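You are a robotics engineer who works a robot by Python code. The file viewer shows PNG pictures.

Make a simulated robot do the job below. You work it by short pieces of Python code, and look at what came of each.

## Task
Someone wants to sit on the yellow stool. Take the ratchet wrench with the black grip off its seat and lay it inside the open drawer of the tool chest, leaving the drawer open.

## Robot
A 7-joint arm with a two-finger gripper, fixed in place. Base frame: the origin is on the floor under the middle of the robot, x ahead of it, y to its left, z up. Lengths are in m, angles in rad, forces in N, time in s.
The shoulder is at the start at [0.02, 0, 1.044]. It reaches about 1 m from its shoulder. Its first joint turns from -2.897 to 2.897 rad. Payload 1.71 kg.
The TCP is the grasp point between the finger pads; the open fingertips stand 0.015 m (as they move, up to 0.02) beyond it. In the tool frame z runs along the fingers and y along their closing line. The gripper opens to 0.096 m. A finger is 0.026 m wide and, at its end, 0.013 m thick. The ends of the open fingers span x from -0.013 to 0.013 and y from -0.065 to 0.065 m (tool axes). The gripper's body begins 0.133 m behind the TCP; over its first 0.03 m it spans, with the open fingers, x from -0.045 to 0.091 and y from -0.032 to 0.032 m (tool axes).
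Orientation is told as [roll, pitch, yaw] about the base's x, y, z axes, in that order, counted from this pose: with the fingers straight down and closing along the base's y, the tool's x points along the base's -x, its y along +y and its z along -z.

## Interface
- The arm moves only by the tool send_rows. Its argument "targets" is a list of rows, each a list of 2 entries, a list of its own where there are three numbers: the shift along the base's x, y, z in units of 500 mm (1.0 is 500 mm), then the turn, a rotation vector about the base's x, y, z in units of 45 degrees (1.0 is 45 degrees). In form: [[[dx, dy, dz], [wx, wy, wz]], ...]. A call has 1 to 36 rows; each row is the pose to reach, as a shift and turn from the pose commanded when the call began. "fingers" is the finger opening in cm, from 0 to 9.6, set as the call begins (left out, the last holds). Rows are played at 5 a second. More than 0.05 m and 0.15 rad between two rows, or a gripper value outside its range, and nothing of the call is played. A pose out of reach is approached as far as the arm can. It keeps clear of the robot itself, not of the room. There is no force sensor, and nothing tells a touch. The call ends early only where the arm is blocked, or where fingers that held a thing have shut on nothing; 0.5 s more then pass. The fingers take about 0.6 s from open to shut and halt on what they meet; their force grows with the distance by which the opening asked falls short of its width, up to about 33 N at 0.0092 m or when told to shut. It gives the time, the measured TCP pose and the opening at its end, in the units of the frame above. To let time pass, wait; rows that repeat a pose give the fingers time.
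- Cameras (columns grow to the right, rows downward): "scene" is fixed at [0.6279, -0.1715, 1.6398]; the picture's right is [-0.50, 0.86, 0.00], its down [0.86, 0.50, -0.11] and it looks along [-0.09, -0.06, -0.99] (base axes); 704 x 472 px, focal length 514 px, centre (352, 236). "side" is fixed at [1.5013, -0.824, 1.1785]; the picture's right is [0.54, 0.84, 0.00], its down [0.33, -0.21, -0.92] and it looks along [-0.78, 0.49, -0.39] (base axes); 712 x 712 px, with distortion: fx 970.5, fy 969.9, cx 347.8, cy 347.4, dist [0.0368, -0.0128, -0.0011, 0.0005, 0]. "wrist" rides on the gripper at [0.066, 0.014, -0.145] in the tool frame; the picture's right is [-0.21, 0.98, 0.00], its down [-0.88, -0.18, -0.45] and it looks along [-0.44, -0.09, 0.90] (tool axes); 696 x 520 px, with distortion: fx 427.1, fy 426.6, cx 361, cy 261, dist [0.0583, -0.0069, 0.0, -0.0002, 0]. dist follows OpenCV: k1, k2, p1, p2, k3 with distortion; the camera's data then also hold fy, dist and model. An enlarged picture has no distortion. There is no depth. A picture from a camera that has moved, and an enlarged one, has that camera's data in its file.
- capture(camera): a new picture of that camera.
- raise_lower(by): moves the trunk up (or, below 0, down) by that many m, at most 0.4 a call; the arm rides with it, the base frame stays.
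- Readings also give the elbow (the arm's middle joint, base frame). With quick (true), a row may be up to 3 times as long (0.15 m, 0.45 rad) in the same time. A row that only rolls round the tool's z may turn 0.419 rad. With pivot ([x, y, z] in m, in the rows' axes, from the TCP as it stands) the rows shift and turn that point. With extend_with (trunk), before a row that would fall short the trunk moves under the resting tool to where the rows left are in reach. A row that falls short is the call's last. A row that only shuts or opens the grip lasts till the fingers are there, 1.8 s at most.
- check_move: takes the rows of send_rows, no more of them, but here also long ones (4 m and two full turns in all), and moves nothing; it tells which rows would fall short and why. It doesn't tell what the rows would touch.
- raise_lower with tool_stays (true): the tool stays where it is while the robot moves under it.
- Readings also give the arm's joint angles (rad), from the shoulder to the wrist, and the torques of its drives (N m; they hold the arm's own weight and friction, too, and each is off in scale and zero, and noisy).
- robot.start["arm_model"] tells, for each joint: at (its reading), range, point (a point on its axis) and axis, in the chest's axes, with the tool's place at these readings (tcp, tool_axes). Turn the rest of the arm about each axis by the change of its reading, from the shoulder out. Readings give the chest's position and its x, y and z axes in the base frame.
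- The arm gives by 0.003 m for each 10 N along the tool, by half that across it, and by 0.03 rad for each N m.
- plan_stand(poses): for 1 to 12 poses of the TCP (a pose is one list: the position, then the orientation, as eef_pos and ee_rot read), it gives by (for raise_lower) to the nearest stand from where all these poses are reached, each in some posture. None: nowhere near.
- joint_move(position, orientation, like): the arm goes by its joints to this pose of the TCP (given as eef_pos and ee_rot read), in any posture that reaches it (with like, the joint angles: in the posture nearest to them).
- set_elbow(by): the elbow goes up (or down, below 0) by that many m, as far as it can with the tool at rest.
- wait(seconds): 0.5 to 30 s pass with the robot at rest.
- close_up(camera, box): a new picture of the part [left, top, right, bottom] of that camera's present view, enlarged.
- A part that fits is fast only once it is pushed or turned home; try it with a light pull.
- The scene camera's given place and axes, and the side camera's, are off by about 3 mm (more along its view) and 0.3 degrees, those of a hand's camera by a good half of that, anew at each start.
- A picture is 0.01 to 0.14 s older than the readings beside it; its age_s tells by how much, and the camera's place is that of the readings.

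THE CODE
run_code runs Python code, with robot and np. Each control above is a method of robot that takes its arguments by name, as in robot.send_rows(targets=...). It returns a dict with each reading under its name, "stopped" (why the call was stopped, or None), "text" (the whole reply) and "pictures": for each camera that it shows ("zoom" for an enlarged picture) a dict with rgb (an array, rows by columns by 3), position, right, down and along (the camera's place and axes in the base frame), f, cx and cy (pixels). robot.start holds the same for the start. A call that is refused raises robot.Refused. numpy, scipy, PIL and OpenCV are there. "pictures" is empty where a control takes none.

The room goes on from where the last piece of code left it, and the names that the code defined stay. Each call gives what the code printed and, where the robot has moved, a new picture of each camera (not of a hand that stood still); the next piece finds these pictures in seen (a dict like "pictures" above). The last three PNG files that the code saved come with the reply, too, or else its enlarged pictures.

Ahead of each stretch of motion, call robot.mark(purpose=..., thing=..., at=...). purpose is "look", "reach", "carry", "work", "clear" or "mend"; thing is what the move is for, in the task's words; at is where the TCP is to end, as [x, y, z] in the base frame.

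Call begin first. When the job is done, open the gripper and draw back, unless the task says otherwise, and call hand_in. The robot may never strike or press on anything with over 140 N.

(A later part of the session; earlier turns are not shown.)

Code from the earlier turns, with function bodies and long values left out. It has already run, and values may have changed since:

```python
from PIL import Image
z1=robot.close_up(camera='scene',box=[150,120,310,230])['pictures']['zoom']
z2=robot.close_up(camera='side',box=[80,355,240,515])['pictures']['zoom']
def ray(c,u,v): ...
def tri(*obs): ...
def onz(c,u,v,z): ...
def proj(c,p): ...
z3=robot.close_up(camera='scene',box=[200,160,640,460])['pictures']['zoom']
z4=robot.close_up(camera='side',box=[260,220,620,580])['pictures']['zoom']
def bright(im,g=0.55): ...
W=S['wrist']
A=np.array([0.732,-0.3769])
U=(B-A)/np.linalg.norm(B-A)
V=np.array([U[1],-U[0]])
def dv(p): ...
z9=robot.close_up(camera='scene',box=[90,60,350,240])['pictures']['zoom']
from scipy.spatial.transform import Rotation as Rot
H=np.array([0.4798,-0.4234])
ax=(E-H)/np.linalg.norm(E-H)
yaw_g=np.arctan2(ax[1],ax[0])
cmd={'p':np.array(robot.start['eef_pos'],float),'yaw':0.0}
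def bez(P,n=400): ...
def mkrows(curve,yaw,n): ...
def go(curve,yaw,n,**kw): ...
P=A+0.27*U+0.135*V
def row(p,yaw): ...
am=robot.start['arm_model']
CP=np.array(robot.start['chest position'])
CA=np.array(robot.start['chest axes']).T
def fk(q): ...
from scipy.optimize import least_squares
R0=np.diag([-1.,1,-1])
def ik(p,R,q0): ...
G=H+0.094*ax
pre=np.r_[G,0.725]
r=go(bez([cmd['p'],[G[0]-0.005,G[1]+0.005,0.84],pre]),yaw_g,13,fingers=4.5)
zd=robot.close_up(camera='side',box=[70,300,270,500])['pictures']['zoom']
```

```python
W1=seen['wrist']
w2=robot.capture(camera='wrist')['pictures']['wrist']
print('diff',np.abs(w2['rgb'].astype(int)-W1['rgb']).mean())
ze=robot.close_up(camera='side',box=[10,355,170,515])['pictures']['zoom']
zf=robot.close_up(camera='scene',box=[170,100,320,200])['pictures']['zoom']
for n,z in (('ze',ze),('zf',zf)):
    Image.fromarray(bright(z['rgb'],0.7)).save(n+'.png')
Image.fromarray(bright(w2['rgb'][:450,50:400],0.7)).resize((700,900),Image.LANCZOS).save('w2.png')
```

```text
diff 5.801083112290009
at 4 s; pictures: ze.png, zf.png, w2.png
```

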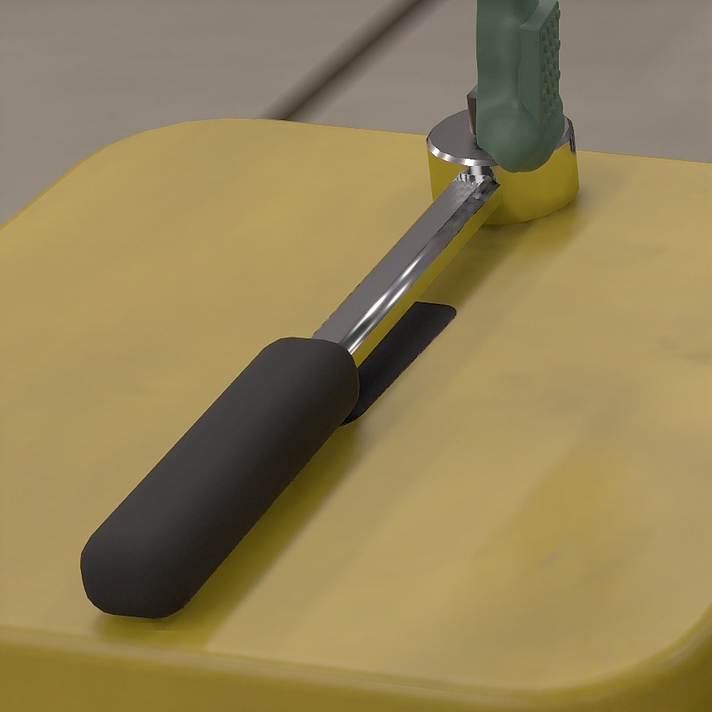

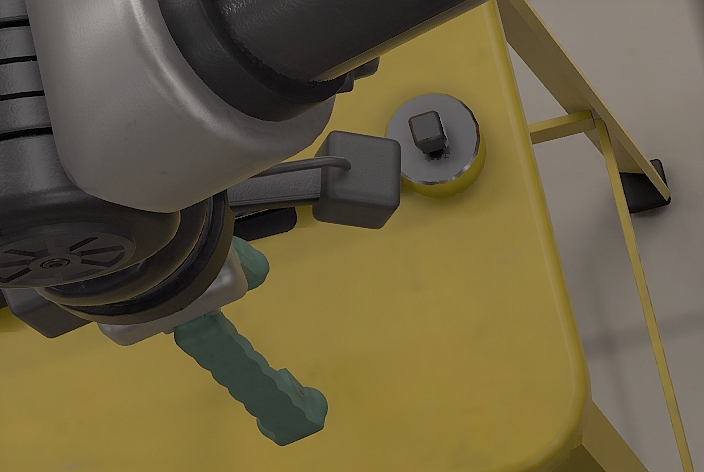

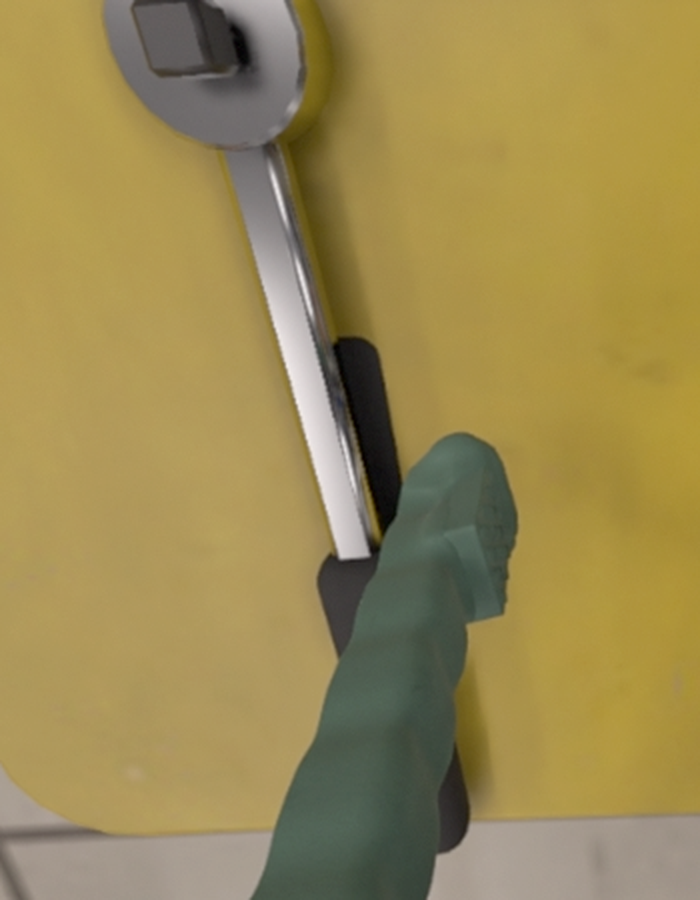

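```python
def wp(u,v): return (w2,50+(u+0.5)/2-0.5,(v+0.5)/2-0.5)
print('drive top',tri(wp(168,35),(zf,425,126)))
print('head centre',onz(zf,432,139,0.674))
print('shaft/grip top',tri(wp(354,558),(ze,327,340)))
print('shaft/head top',tri(wp(244,152),(ze,466,186)))
print('slot corner',tri(wp(376,342),(ze,456,310)),tri(wp(376,342),(z1,365,122)))
print('stain',tri(wp(134,773),(z9,177,147)))
print('stain2',tri(wp(646,372),(z1,434,88)))
for a in ((244,152),(299,355),(354,558)): print(onz(*wp(*a),0.669))
print('edges',onz(*wp(273,355),0.666),onz(*wp(331,340),0.663))
print('grip end',onz(ze,127,590,0.6654),onz(z2,218,592,0.6654))
print('old shaft by side',onz(z2,414,181,0.669),onz(z2,330,341,0.670),'new',onz(ze,468,183,0.669),onz(ze,327,340,0.670))
```

```text
drive top (array([ 0.4483, -0.4733,  0.7051]), [0.002, 0.002])
head centre [ 0.4448 -0.4801  0.674 ]
shaft/grip top (array([ 0.531 , -0.5563,  0.6692]), [0.0003, 0.0003])
shaft/head top (array([ 0.4558, -0.4919,  0.6642]), [0.0009, 0.0009])
slot corner (array([ 0.5002, -0.5121,  0.6514]), [0.0009, 0.0009]) (array([ 0.4979, -0.5295,  0.6088]), [0.0019, 0.0019])
stain (array([ 0.526 , -0.6918,  0.6432]), [0.0005, 0.0005])
stain2 (array([ 0.5089, -0.4238,  0.8788]), [0.0014, 0.0014])
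[ 0.4576 -0.4895  0.669 ]
[ 0.4899 -0.5194  0.669 ]
[ 0.5309 -0.5567  0.669 ]
edges [ 0.485 -0.525  0.666] [ 0.4929 -0.5138  0.663 ]
grip end [ 0.6179 -0.6319  0.6654] [ 0.6678 -0.5554  0.6654]
old shaft by side [ 0.4991 -0.4356  0.669 ] [ 0.5756 -0.4906  0.67  ] new [ 0.463  -0.4945  0.669 ] [ 0.5329 -0.5566  0.67  ]
at 4 s; pictures: none, as the robot has not moved
```

```python
T=np.array(r['eef_pos']);Rt=Rot.from_euler('xyz',r['ee_rot']).as_matrix()@R0
for sy in (-1,1):
    for dz in (0.017,0.019,0.021): print(sy,dz,proj(zd,T+Rt@np.array([0,sy*0.031,dz])),proj(zd,T+Rt@np.array([-0.008,sy*0.031,dz])))
print('scene tcp',proj(zf,T+Rt@np.array([0,0.037,0.018])))
# sockets: three cameras
for sc,sd,w in (((180,193),(227,414),(302,230)),((221,182),(242,377),(329,185))):
    print(tri((z3,*sc),(z4,*sd)),tri((W,*w),(z4,*sd)))
yaw_g=np.radians(-41.5);ax=np.array([np.cos(yaw_g),np.sin(yaw_g)])
J=np.array([0.531,-0.5565])
for back in (0.025,0.03,0.035,0.04):
    g=J-back*ax
    print(back,g,robot.check_move(targets=[row([*g,0.71],yaw_g),row([*g,0.671],yaw_g)])['text'])
```

```text
-1 0.017 [206.92004794 321.55293878] [200.13146205 332.69048378]
-1 0.019 [207.47183234 327.24248089] [200.69194345 338.41028672]
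-1 0.021 [208.02281459 332.92375204] [201.25160458 344.12171861]
1 0.017 [400.91210893 327.11548866] [395.41752612 338.32494789]
1 0.019 [401.32403845 332.81831892] [395.83628162 344.05816904]
1 0.021 [401.73536733 338.51283365] [396.25442238 349.78297377]
scene tcp [313.52445313 433.55398962]
(array([ 0.6528, -0.2489,  0.6391]), [0.0017, 0.0017]) (array([ 0.6484, -0.2437,  0.6355]), [0.0, 0.0])
(array([ 0.6156, -0.2123,  0.6382]), [0.0016, 0.0016]) (array([ 0.6116, -0.2081,  0.6353]), [0.0004, 0.0004])
0.025 [ 0.51227611 -0.5399345 ] every row is in reach
0.03 [ 0.50853133 -0.5366214 ] every row is in reach
0.035 [ 0.50478655 -0.5333083 ] every row is in reach
0.04 [ 0.50104177 -0.5299952 ] every row is in reach
at 4 s; pictures: scene, wrist, side
```

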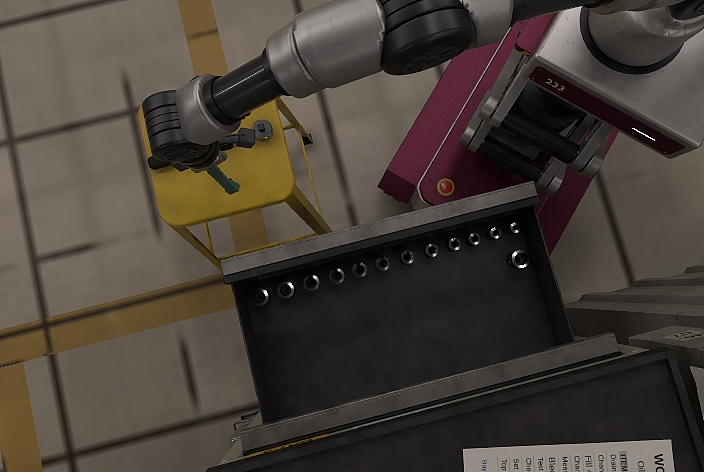

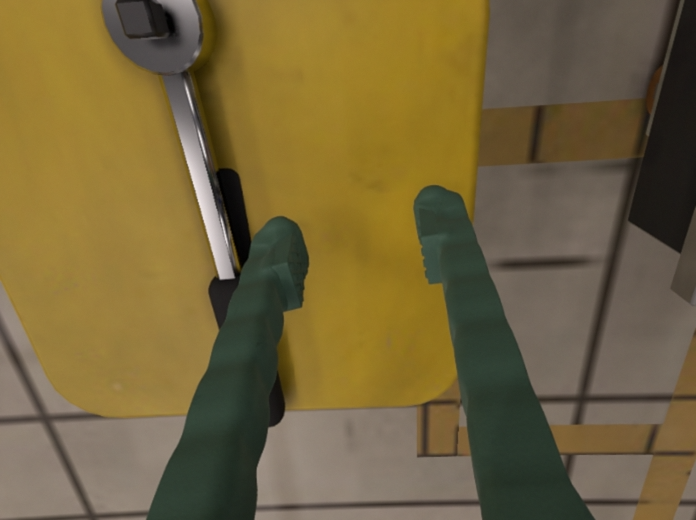

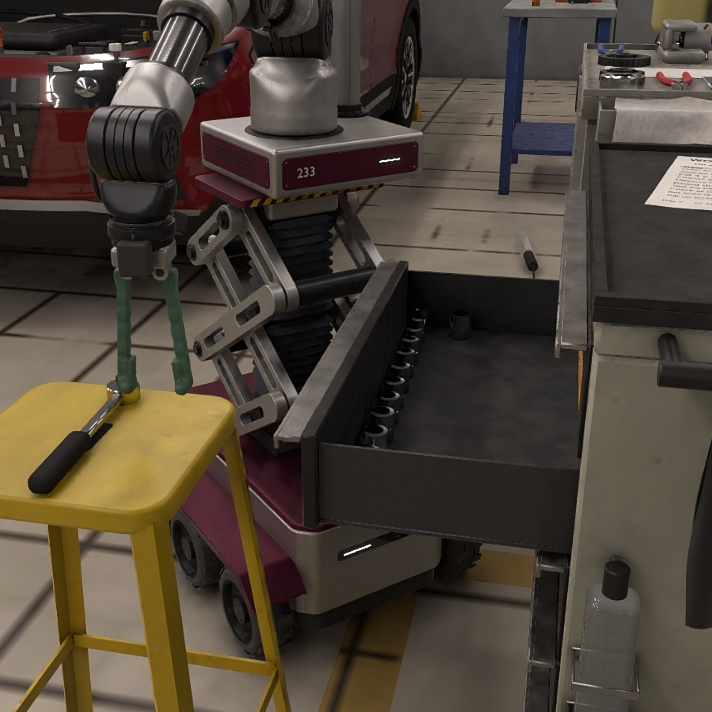

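```python
G=J-0.028*ax
robot.mark(purpose='reach',thing='ratchet wrench with the black grip',at=[float(G[0]),float(G[1]),0.675])
r=go(bez([cmd['p'],[*G,0.725],[*G,0.675]]),yaw_g,7)
zd=robot.close_up(camera='side',box=[30,350,170,490])['pictures']['zoom']
Image.fromarray(bright(zd['rgb'],0.7)).save('zd.png')
```

```text
time: 5.6
eef_pos: [0.5084, -0.5374, 0.6759]
ee_rot: [-0.002, 0.004, -0.724]
grip_width: 0.0446
joint angles: [0.812, 1.403, -0.117, 0.686, 0.145, 1.051, -0.178]
joint torques: [-1.28, -33.09, 0.77, -7.76, 0.35, -0.29, -0.14]
elbow: [0.2947, -0.297, 1.0746]
joints allow a turn about the tool's z of: [3.316, -2.967]
trunk travel left (down, up): [-0.123, 0.263]
chest position: [0.0175, -0.0004, 1.0426]
chest axes: [[0.9999, 0.0002, -0.0166], [-0.0002, 1.0, 0.0], [0.0166, 0.0, 0.9999]]
at 6 s; pictures: scene, wrist, side, zd.png
```

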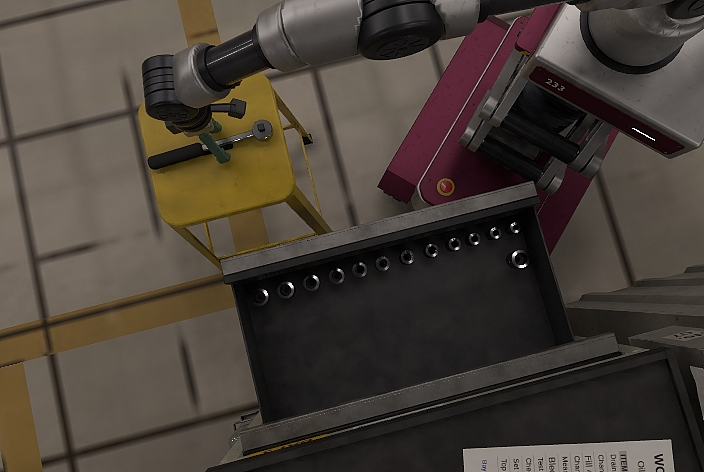

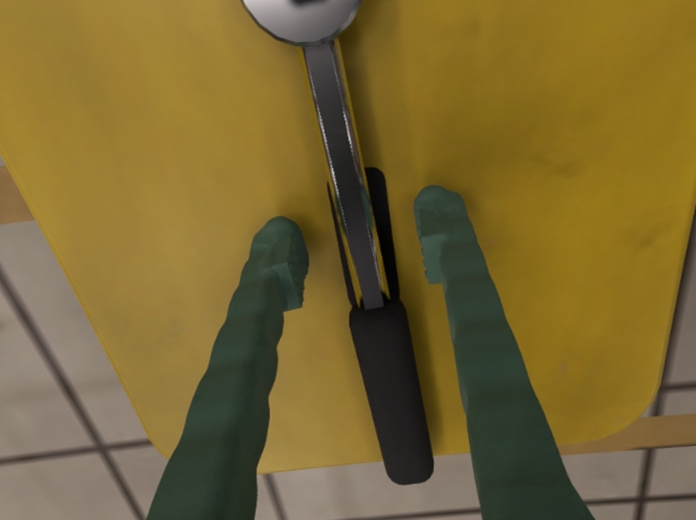

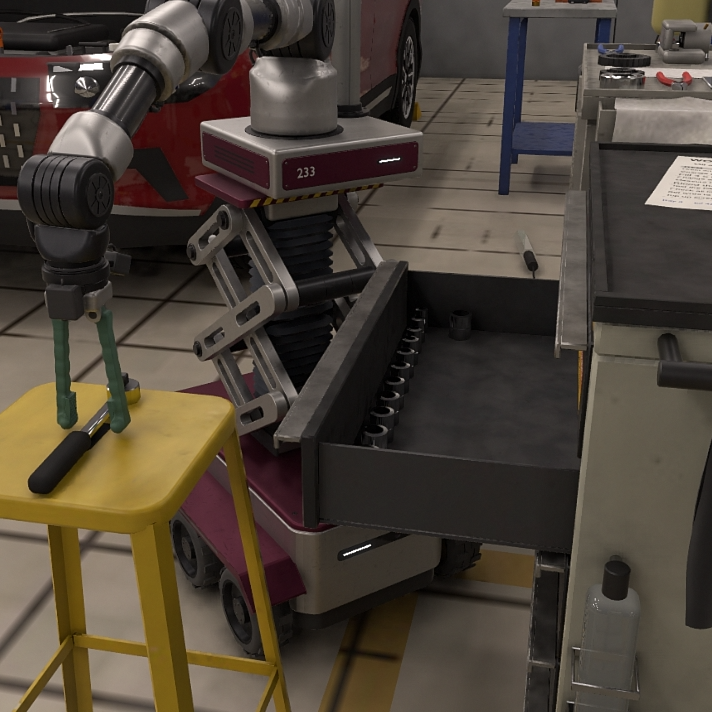

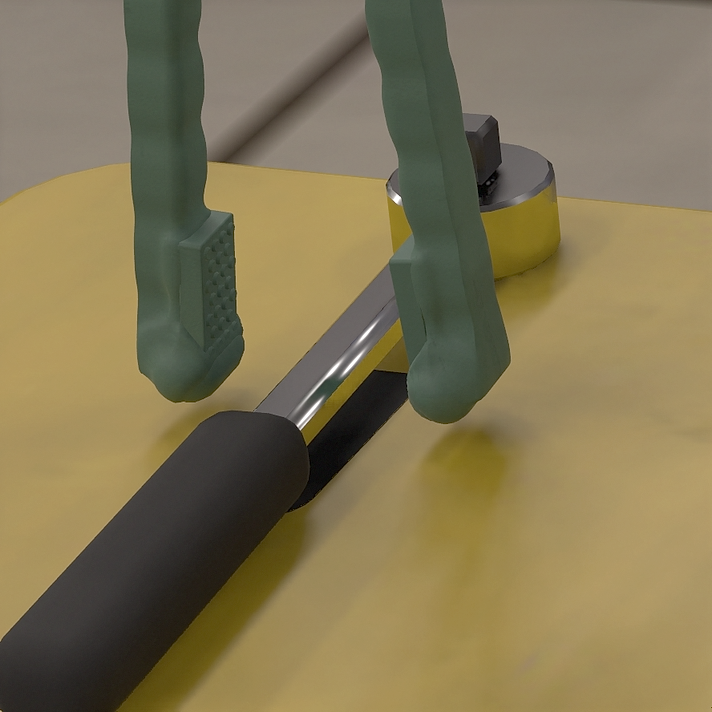

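```python
w3=seen['wrist']
print('junction',tri(wp(354,558),(w3,373.5,308)),tri((zd,272,412),(w3,373.5,308)))
print('head junction',tri(wp(244,152),(w3,319,45)))
print('slot',tri(wp(376,342),(w3,382.5,170)))
print('stain',tri(wp(646,372),(w3,641,241)))
T=np.array(r['eef_pos']);Rt=Rot.from_euler('xyz',r['ee_rot']).as_matrix()@R0
for a in ((319,45),(373.5,308),(411,480)): print(Rt.T@(onz(w3,*a,0.668)-T))
```

```text
junction (array([ 0.5311, -0.5584,  0.666 ]), [0.0001, 0.0001]) (array([ 0.5299, -0.5563,  0.6691]), [0.0005, 0.0005])
head junction (array([ 0.4569, -0.4896,  0.6679]), [0.0005, 0.0005])
slot (array([ 0.5005, -0.5118,  0.6498]), [0.0001, 0.0001])
stain (array([ 0.5481, -0.4664,  0.7163]), [0.0098, 0.0098])
[0.07071015 0.0016732  0.00817958]
[-0.02954459 -0.00045273  0.00778281]
[-0.13778204 -0.00179428  0.00735254]
at 6 s; pictures: none, as the robot has not moved
```

```python
robot.mark(purpose='reach',thing='ratchet wrench with the black grip',at=[float(G[0]),float(G[1]),0.6725])
tp=np.r_[G,0.6722]
r=robot.send_rows(targets=[row(tp,yaw_g)]*3,fingers=0);cmd['p']=tp;print(r['text'])
zd=robot.close_up(camera='side',box=[30,350,170,490])['pictures']['zoom']
Image.fromarray(bright(zd['rgb'],0.7)).save('zd.png')
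```

```text
time: 6.2
eef_pos: [0.507, -0.5373, 0.6726]
ee_rot: [-0.003, 0.007, -0.723]
grip_width: 0.0141
joint angles: [0.812, 1.412, -0.119, 0.675, 0.143, 1.054, -0.176]
joint torques: [-0.75, -32.46, 0.68, -7.88, 0.23, -0.23, -0.19]
elbow: [0.2931, -0.2969, 1.0723]
joints allow a turn about the tool's z of: [3.316, -2.967]
trunk travel left (down, up): [-0.123, 0.263]
chest position: [0.0175, -0.0004, 1.0426]
chest axes: [[0.9999, 0.0002, -0.0167], [-0.0002, 1.0, 0.0], [0.0167, 0.0, 0.9999]]
at 6 s; pictures: scene, wrist, side, zd.png
```

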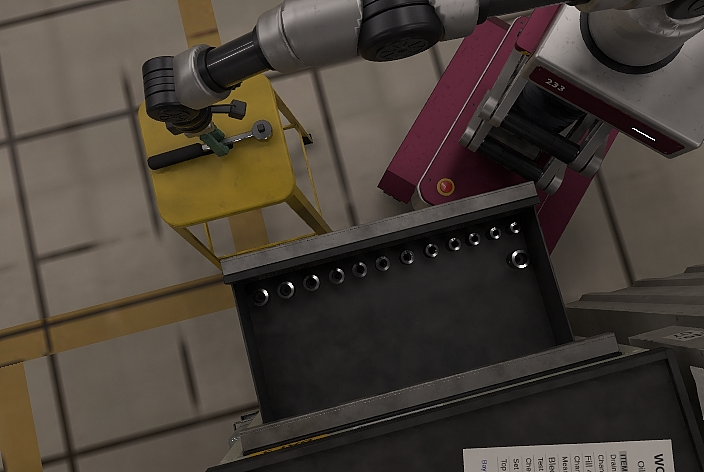

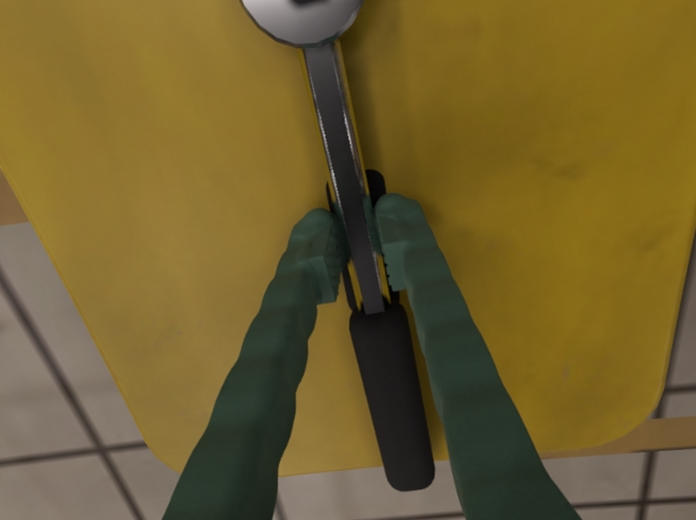

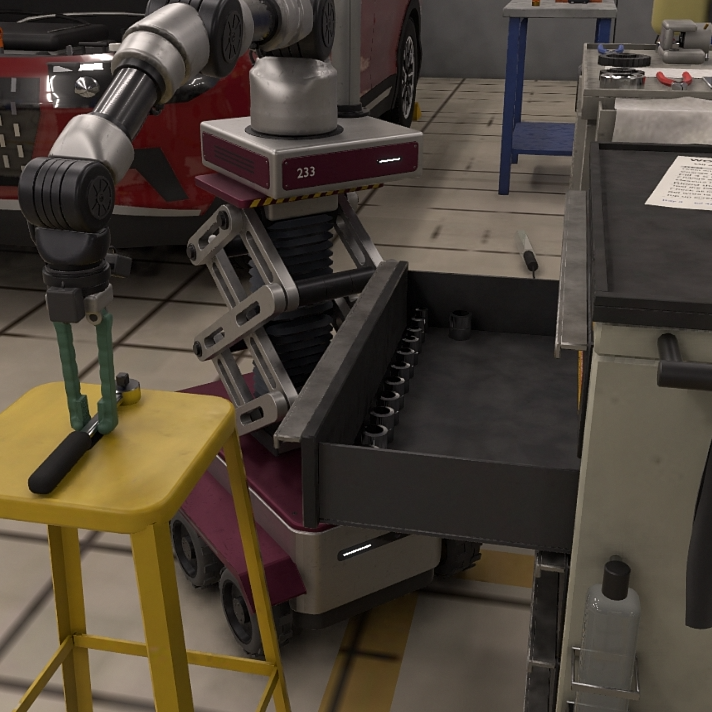

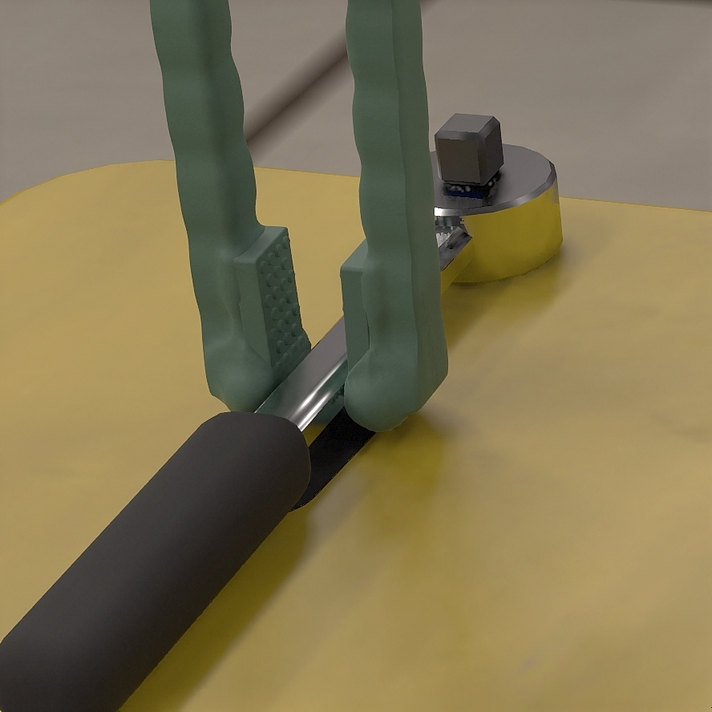

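```python
w4=seen['wrist']
P=A+0.26*U+0.135*V
robot.mark(purpose='carry',thing='ratchet wrench with the black grip',at=[float(P[0]),float(P[1]),0.62])
r=go(bez([cmd['p'],[*G,0.70],[G[0]+0.001,G[1]+0.006,0.725]]),yaw_g,5)
zd=robot.close_up(camera='side',box=[0,310,190,500])['pictures']['zoom']
Image.fromarray(bright(zd['rgb'],0.7)).save('zd.png')
```

```text
time: 7.8
eef_pos: [0.5079, -0.5306, 0.7243]
ee_rot: [0.0, 0.005, -0.725]
grip_width: 0.0141
joint angles: [0.803, 1.29, -0.117, 0.789, 0.143, 1.063, -0.18]
joint torques: [-1.25, -36.48, 0.79, -9.51, 0.5, -0.26, -0.09]
elbow: [0.2932, -0.2925, 1.1182]
joints allow a turn about the tool's z of: [3.316, -3.142]
trunk travel left (down, up): [-0.123, 0.263]
chest position: [0.0178, -0.0007, 1.0426]
chest axes: [[0.9999, 0.0001, -0.017], [-0.0001, 1.0, 0.0003], [0.017, -0.0003, 0.9999]]
at 8 s; pictures: scene, wrist, side, zd.png
```

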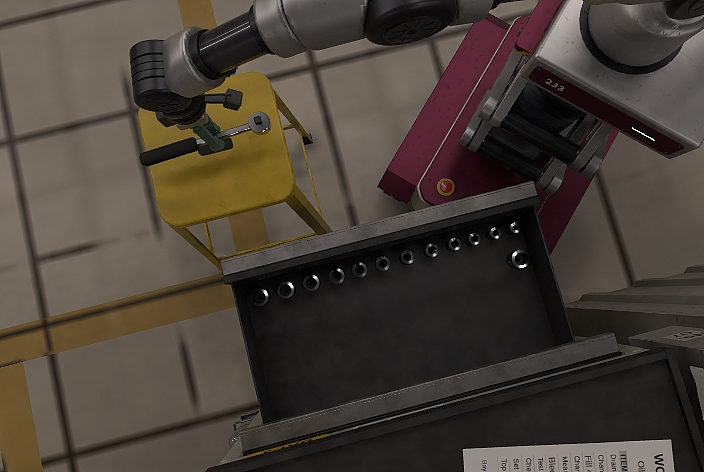

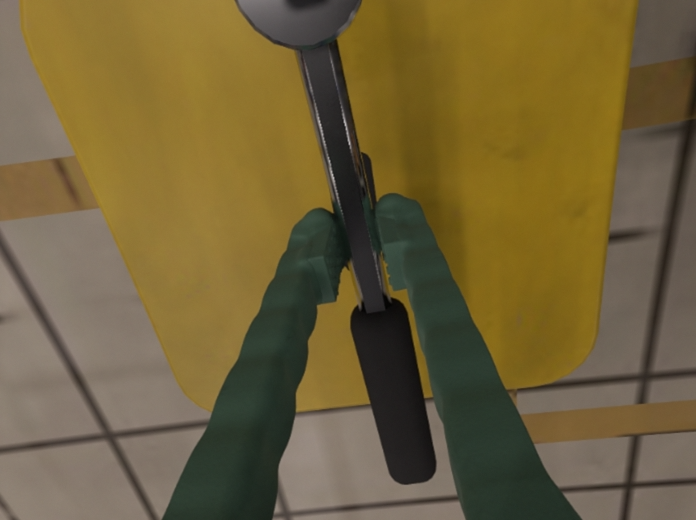

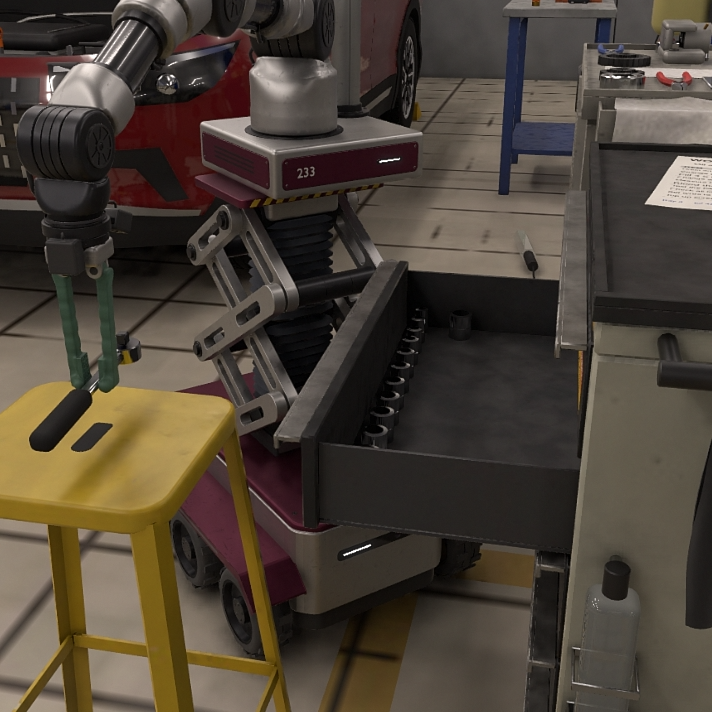

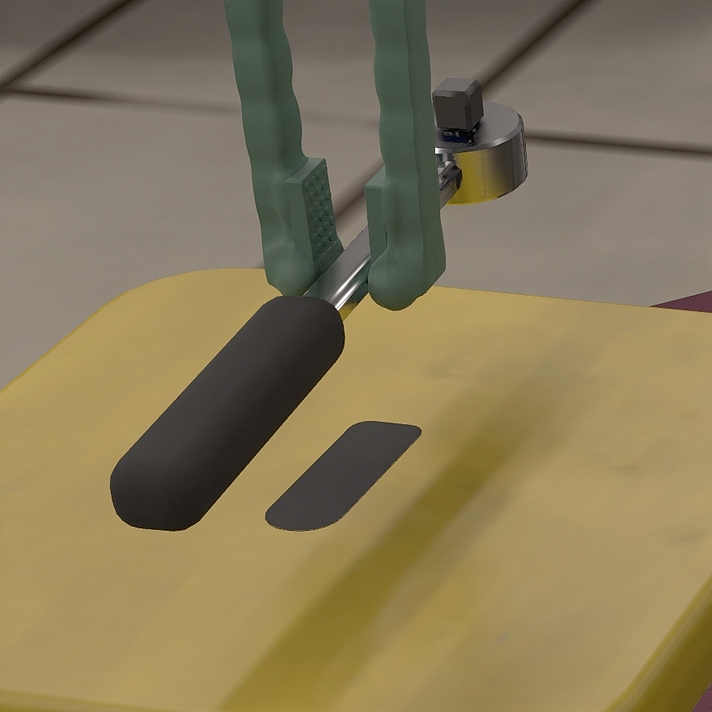

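```python
yaw_p=np.radians(-45)
p0=cmd['p']
cv=bez([p0,p0+[0.01,0.035,0.07],[*P,0.83],[*P,0.79],[*P,0.655]])
for p in cv[::40]: print(dv(p),p[2].round(3))
low=min(p[2] for p in cv if -0.07<dv(p)[1]<0.04);print(low);assert low>0.76
t=robot.check_move(targets=mkrows(cv,yaw_p,20))['text'];print(t);assert 'every row' in t
r=go(cv,yaw_p,20)
zd=robot.close_up(camera='side',box=[370,250,590,470])['pictures']['zoom']
Image.fromarray(bright(zd['rgb'],0.55)).save('zd.png')
```

```text
(np.float64(0.046), np.float64(-0.266)) 0.725
(np.float64(0.062), np.float64(-0.236)) 0.751
(np.float64(0.092), np.float64(-0.18)) 0.771
(np.float64(0.128), np.float64(-0.113)) 0.786
(np.float64(0.165), np.float64(-0.044)) 0.794
(np.float64(0.198), np.float64(0.018)) 0.794
(np.float64(0.225), np.float64(0.069)) 0.785
(np.float64(0.244), np.float64(0.104)) 0.768
(np.float64(0.255), np.float64(0.125)) 0.74
(np.float64(0.259), np.float64(0.134)) 0.702
0.7915553045446484
every row is in reach
time: 12.2
eef_pos: [0.6417, -0.0946, 0.6553]
ee_rot: [-0.003, 0.007, -0.785]
grip_width: 0.0141
joint angles: [0.077, 1.161, -0.136, 1.349, 0.215, 0.637, 0.48]
joint torques: [-1.81, -33.55, 1.02, -6.79, 0.32, -0.39, -0.04]
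elbow: [0.4048, -0.0366, 1.1724]
joints allow a turn about the tool's z of: [2.967, -4.189]
trunk travel left (down, up): [-0.123, 0.263]
chest position: [0.0178, -0.0004, 1.0426]
chest axes: [[0.9999, 0.0001, -0.017], [-0.0001, 1.0, 0.0], [0.017, 0.0, 0.9999]]
at 12 s; pictures: scene, wrist, side, zd.png
```

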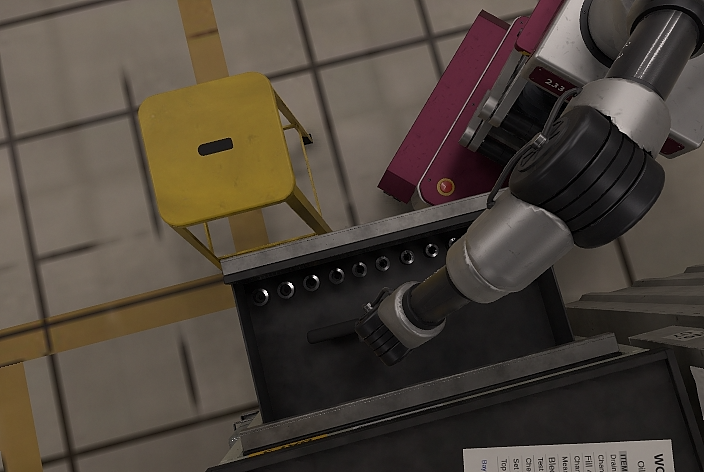

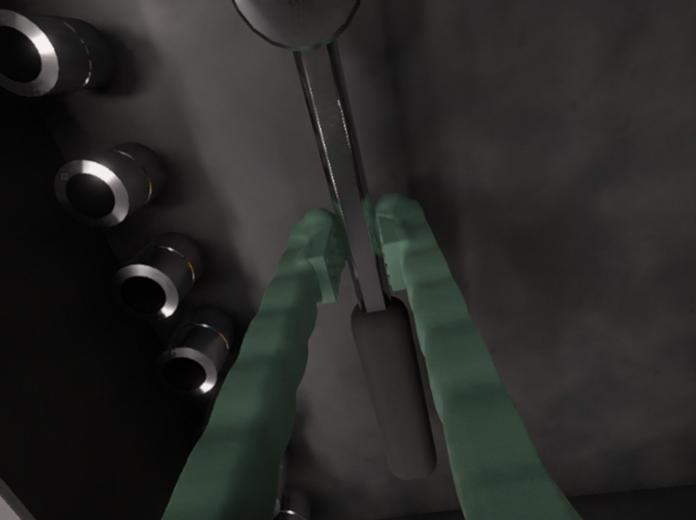

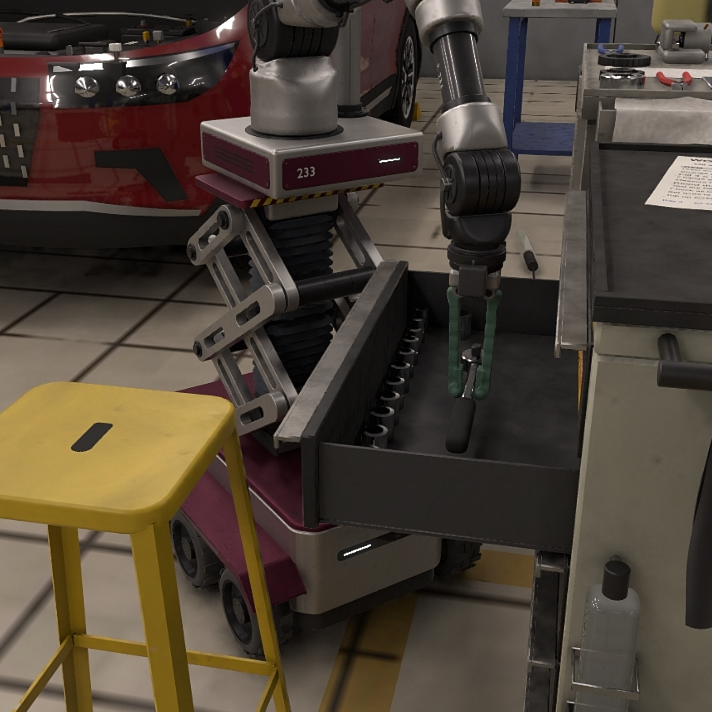

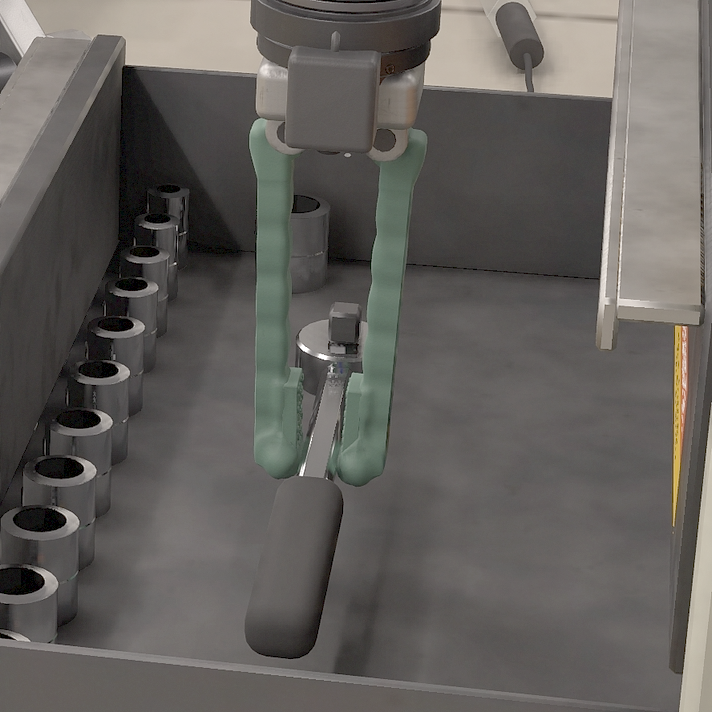

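```python
w5=seen['wrist']
for w,s in (((92,193),(80,419)),((147,292),(59,467)),((189,370),(39,520))):
    print(tri((w5,*w),(zd,*s)))
for w,s in (((92,193),(386,91)),((147,292),(356,141)),((189,370),(329,185))):
    print(tri((w5,*w),(W,*s)))
```

```text
(array([ 0.5455, -0.1417,  0.635 ]), [0.0009, 0.0009])
(array([ 0.5788, -0.1745,  0.6347]), [0.0016, 0.0016])
(array([ 0.612 , -0.2066,  0.6338]), [0.0017, 0.0017])
(array([ 0.5451, -0.144 ,  0.6306]), [0.0005, 0.0005])
(array([ 0.5794, -0.1768,  0.63  ]), [0.0001, 0.0001])
(array([ 0.6131, -0.2093,  0.6293]), [0.0002, 0.0002])
at 12 s; pictures: none, as the robot has not moved
```

```python
robot.mark(purpose='carry',thing='ratchet wrench with the black grip',at=[float(P[0]),float(P[1]),0.617])
r=go(bez([cmd['p'],[*P,0.6168]]),yaw_p,5)
zd=robot.close_up(camera='side',box=[400,335,540,475])['pictures']['zoom']
Image.fromarray(bright(zd['rgb'],0.55)).save('zd.png')
```

```text
time: 13.5
eef_pos: [0.6437, -0.0955, 0.6179]
ee_rot: [-0.003, -0.005, -0.783]
grip_width: 0.0141
joint angles: [0.079, 1.236, -0.133, 1.312, 0.218, 0.588, 0.482]
joint torques: [-1.64, -31.93, 0.3, -6.21, 0.3, 0.22, -0.14]
elbow: [0.4111, -0.0363, 1.1415]
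joints allow a turn about the tool's z of: [2.967, -4.189]
trunk travel left (down, up): [-0.123, 0.263]
chest position: [0.0178, -0.0004, 1.0426]
chest axes: [[0.9999, 0.0001, -0.017], [-0.0001, 1.0, 0.0], [0.017, 0.0, 0.9999]]
at 13 s; pictures: scene, wrist, side, zd.png
```

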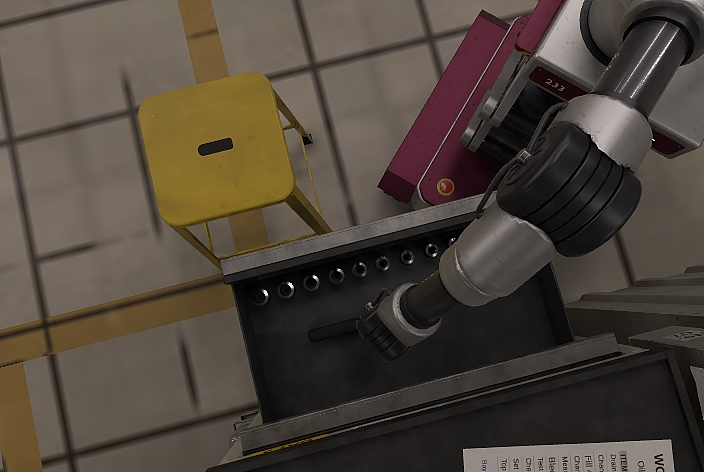

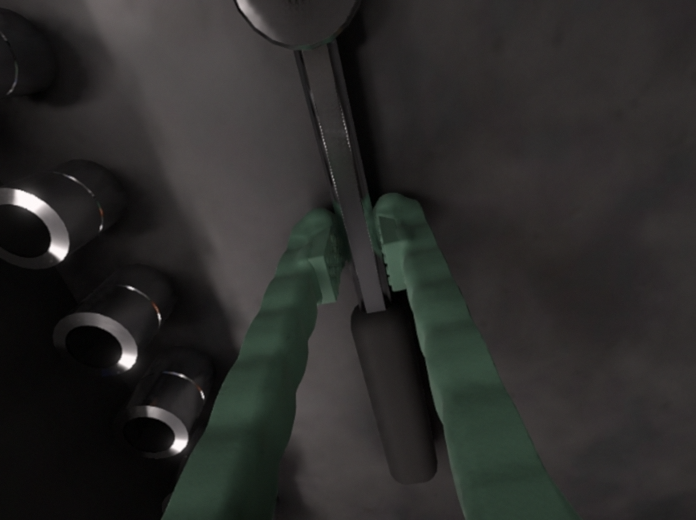

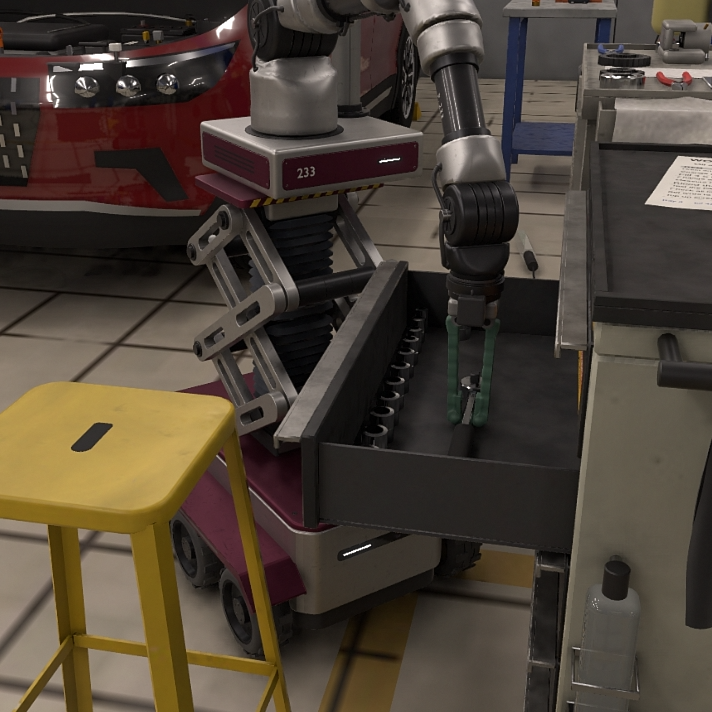

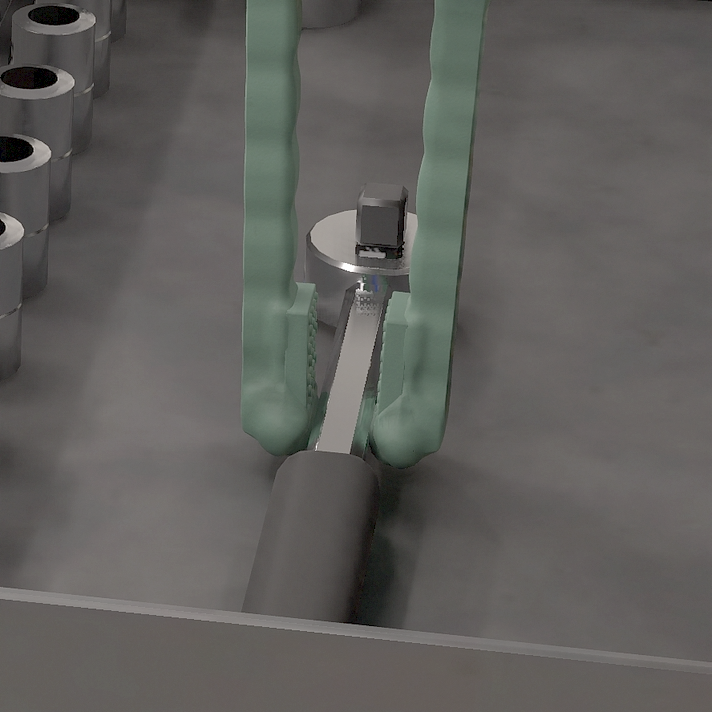

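```python
tp=np.r_[P,0.614]
robot.mark(purpose='carry',thing='ratchet wrench with the black grip',at=list(map(float,tp)))
r=robot.send_rows(targets=[row(tp,yaw_p)]);cmd['p']=tp;print(r['text'])
end=np.r_[P-0.05*V,0.83]
robot.mark(purpose='clear',thing='ratchet wrench with the black grip',at=list(map(float,end)))
cv=bez([tp,[*P,0.76],end])
rows=[row(tp,yaw_p)]*2+mkrows(cv,yaw_p,9)
r=robot.send_rows(targets=rows,fingers=5.5);cmd['p']=end;print(r['text'])
zd=robot.close_up(camera='side',box=[340,270,580,510])['pictures']['zoom']
Image.fromarray(bright(zd['rgb'],0.55)).save('zd.png')
```

```text
time: 13.9
eef_pos: [0.6428, -0.0953, 0.6157]
ee_rot: [-0.004, -0.004, -0.786]
grip_width: 0.0141
joint angles: [0.079, 1.241, -0.131, 1.306, 0.218, 0.592, 0.483]
joint torques: [-2.18, -29.87, 0.56, -6.25, 0.47, -0.17, -0.17]
elbow: [0.4113, -0.0343, 1.1382]
joints allow a turn about the tool's z of: [2.967, -4.189]
trunk travel left (down, up): [-0.123, 0.263]
chest position: [0.0175, -0.0004, 1.0426]
chest axes: [[0.9999, 0.0001, -0.0166], [-0.0001, 1.0, 0.0], [0.0166, 0.0, 0.9999]]
time: 16.8
eef_pos: [0.6072, -0.1308, 0.8299]
ee_rot: [-0.004, -0.004, -0.786]
grip_width: 0.0556
joint angles: [0.11, 0.792, -0.178, 1.543, 0.175, 0.805, 0.429]
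joint torques: [-2.22, -26.48, 0.42, -7.46, 0.39, -0.13, -0.02]
elbow: [0.332, -0.0425, 1.2986]
joints allow a turn about the tool's z of: [3.142, -4.189]
trunk travel left (down, up): [-0.123, 0.263]
chest position: [0.0176, -0.0004, 1.0426]
chest axes: [[0.9999, 0.0, -0.0168], [0.0, 1.0, 0.0], [0.0168, 0.0, 0.9999]]
at 17 s; pictures: scene, wrist, side, zd.png
```

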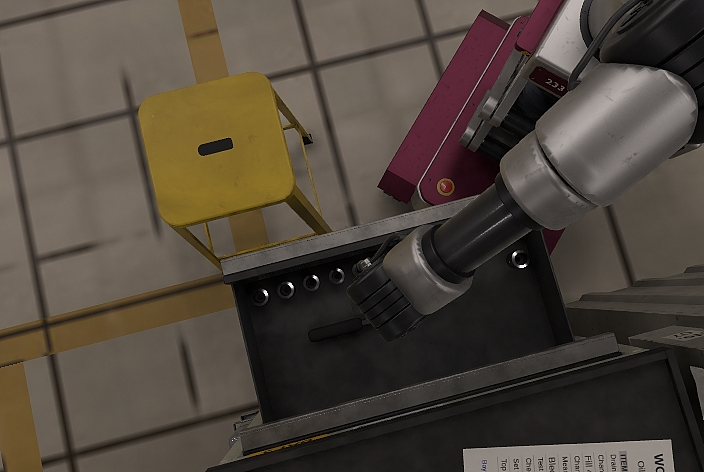

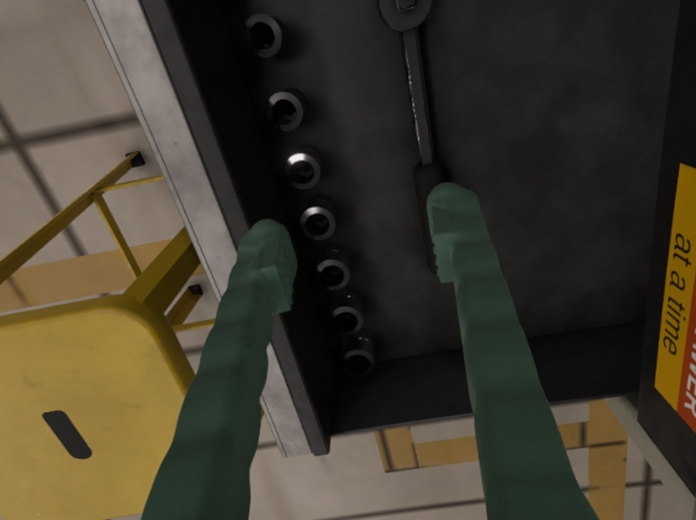

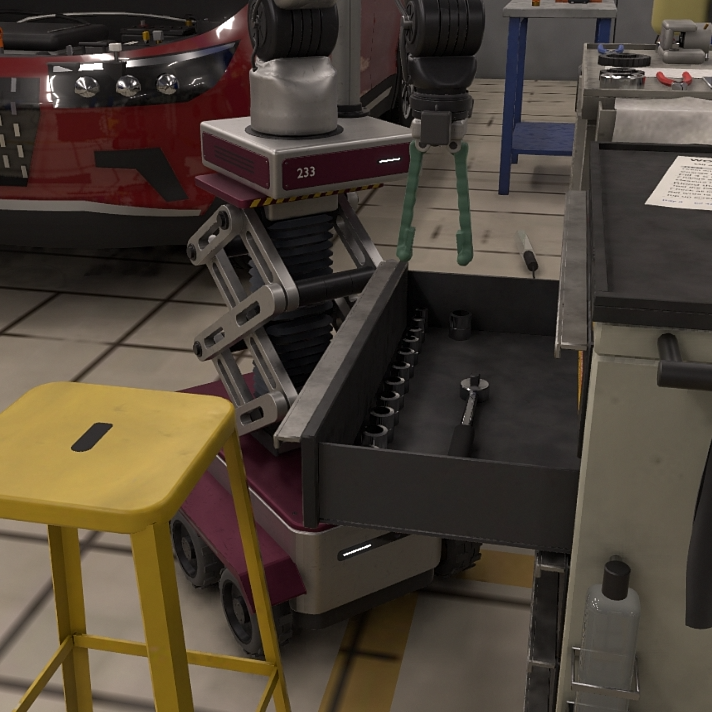

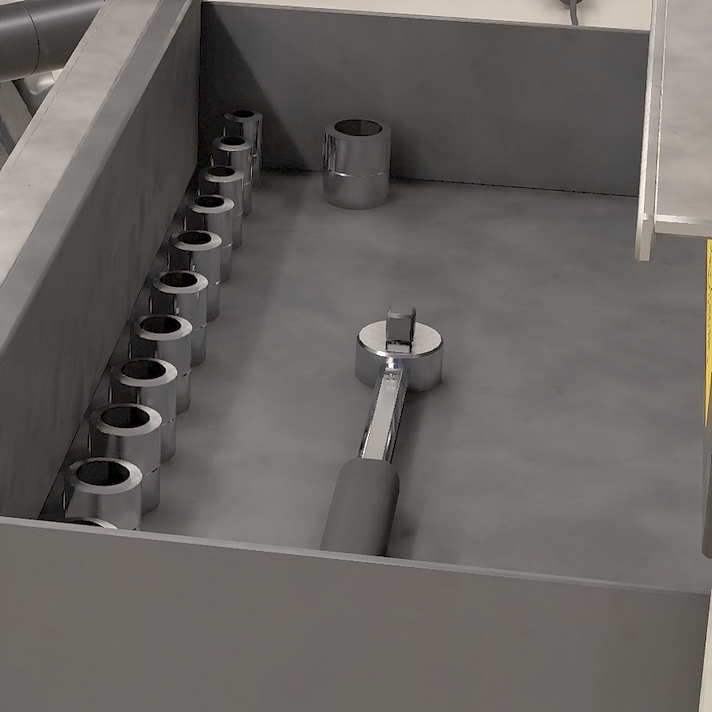

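Request:
hand_in()

```text
Handed in.
```

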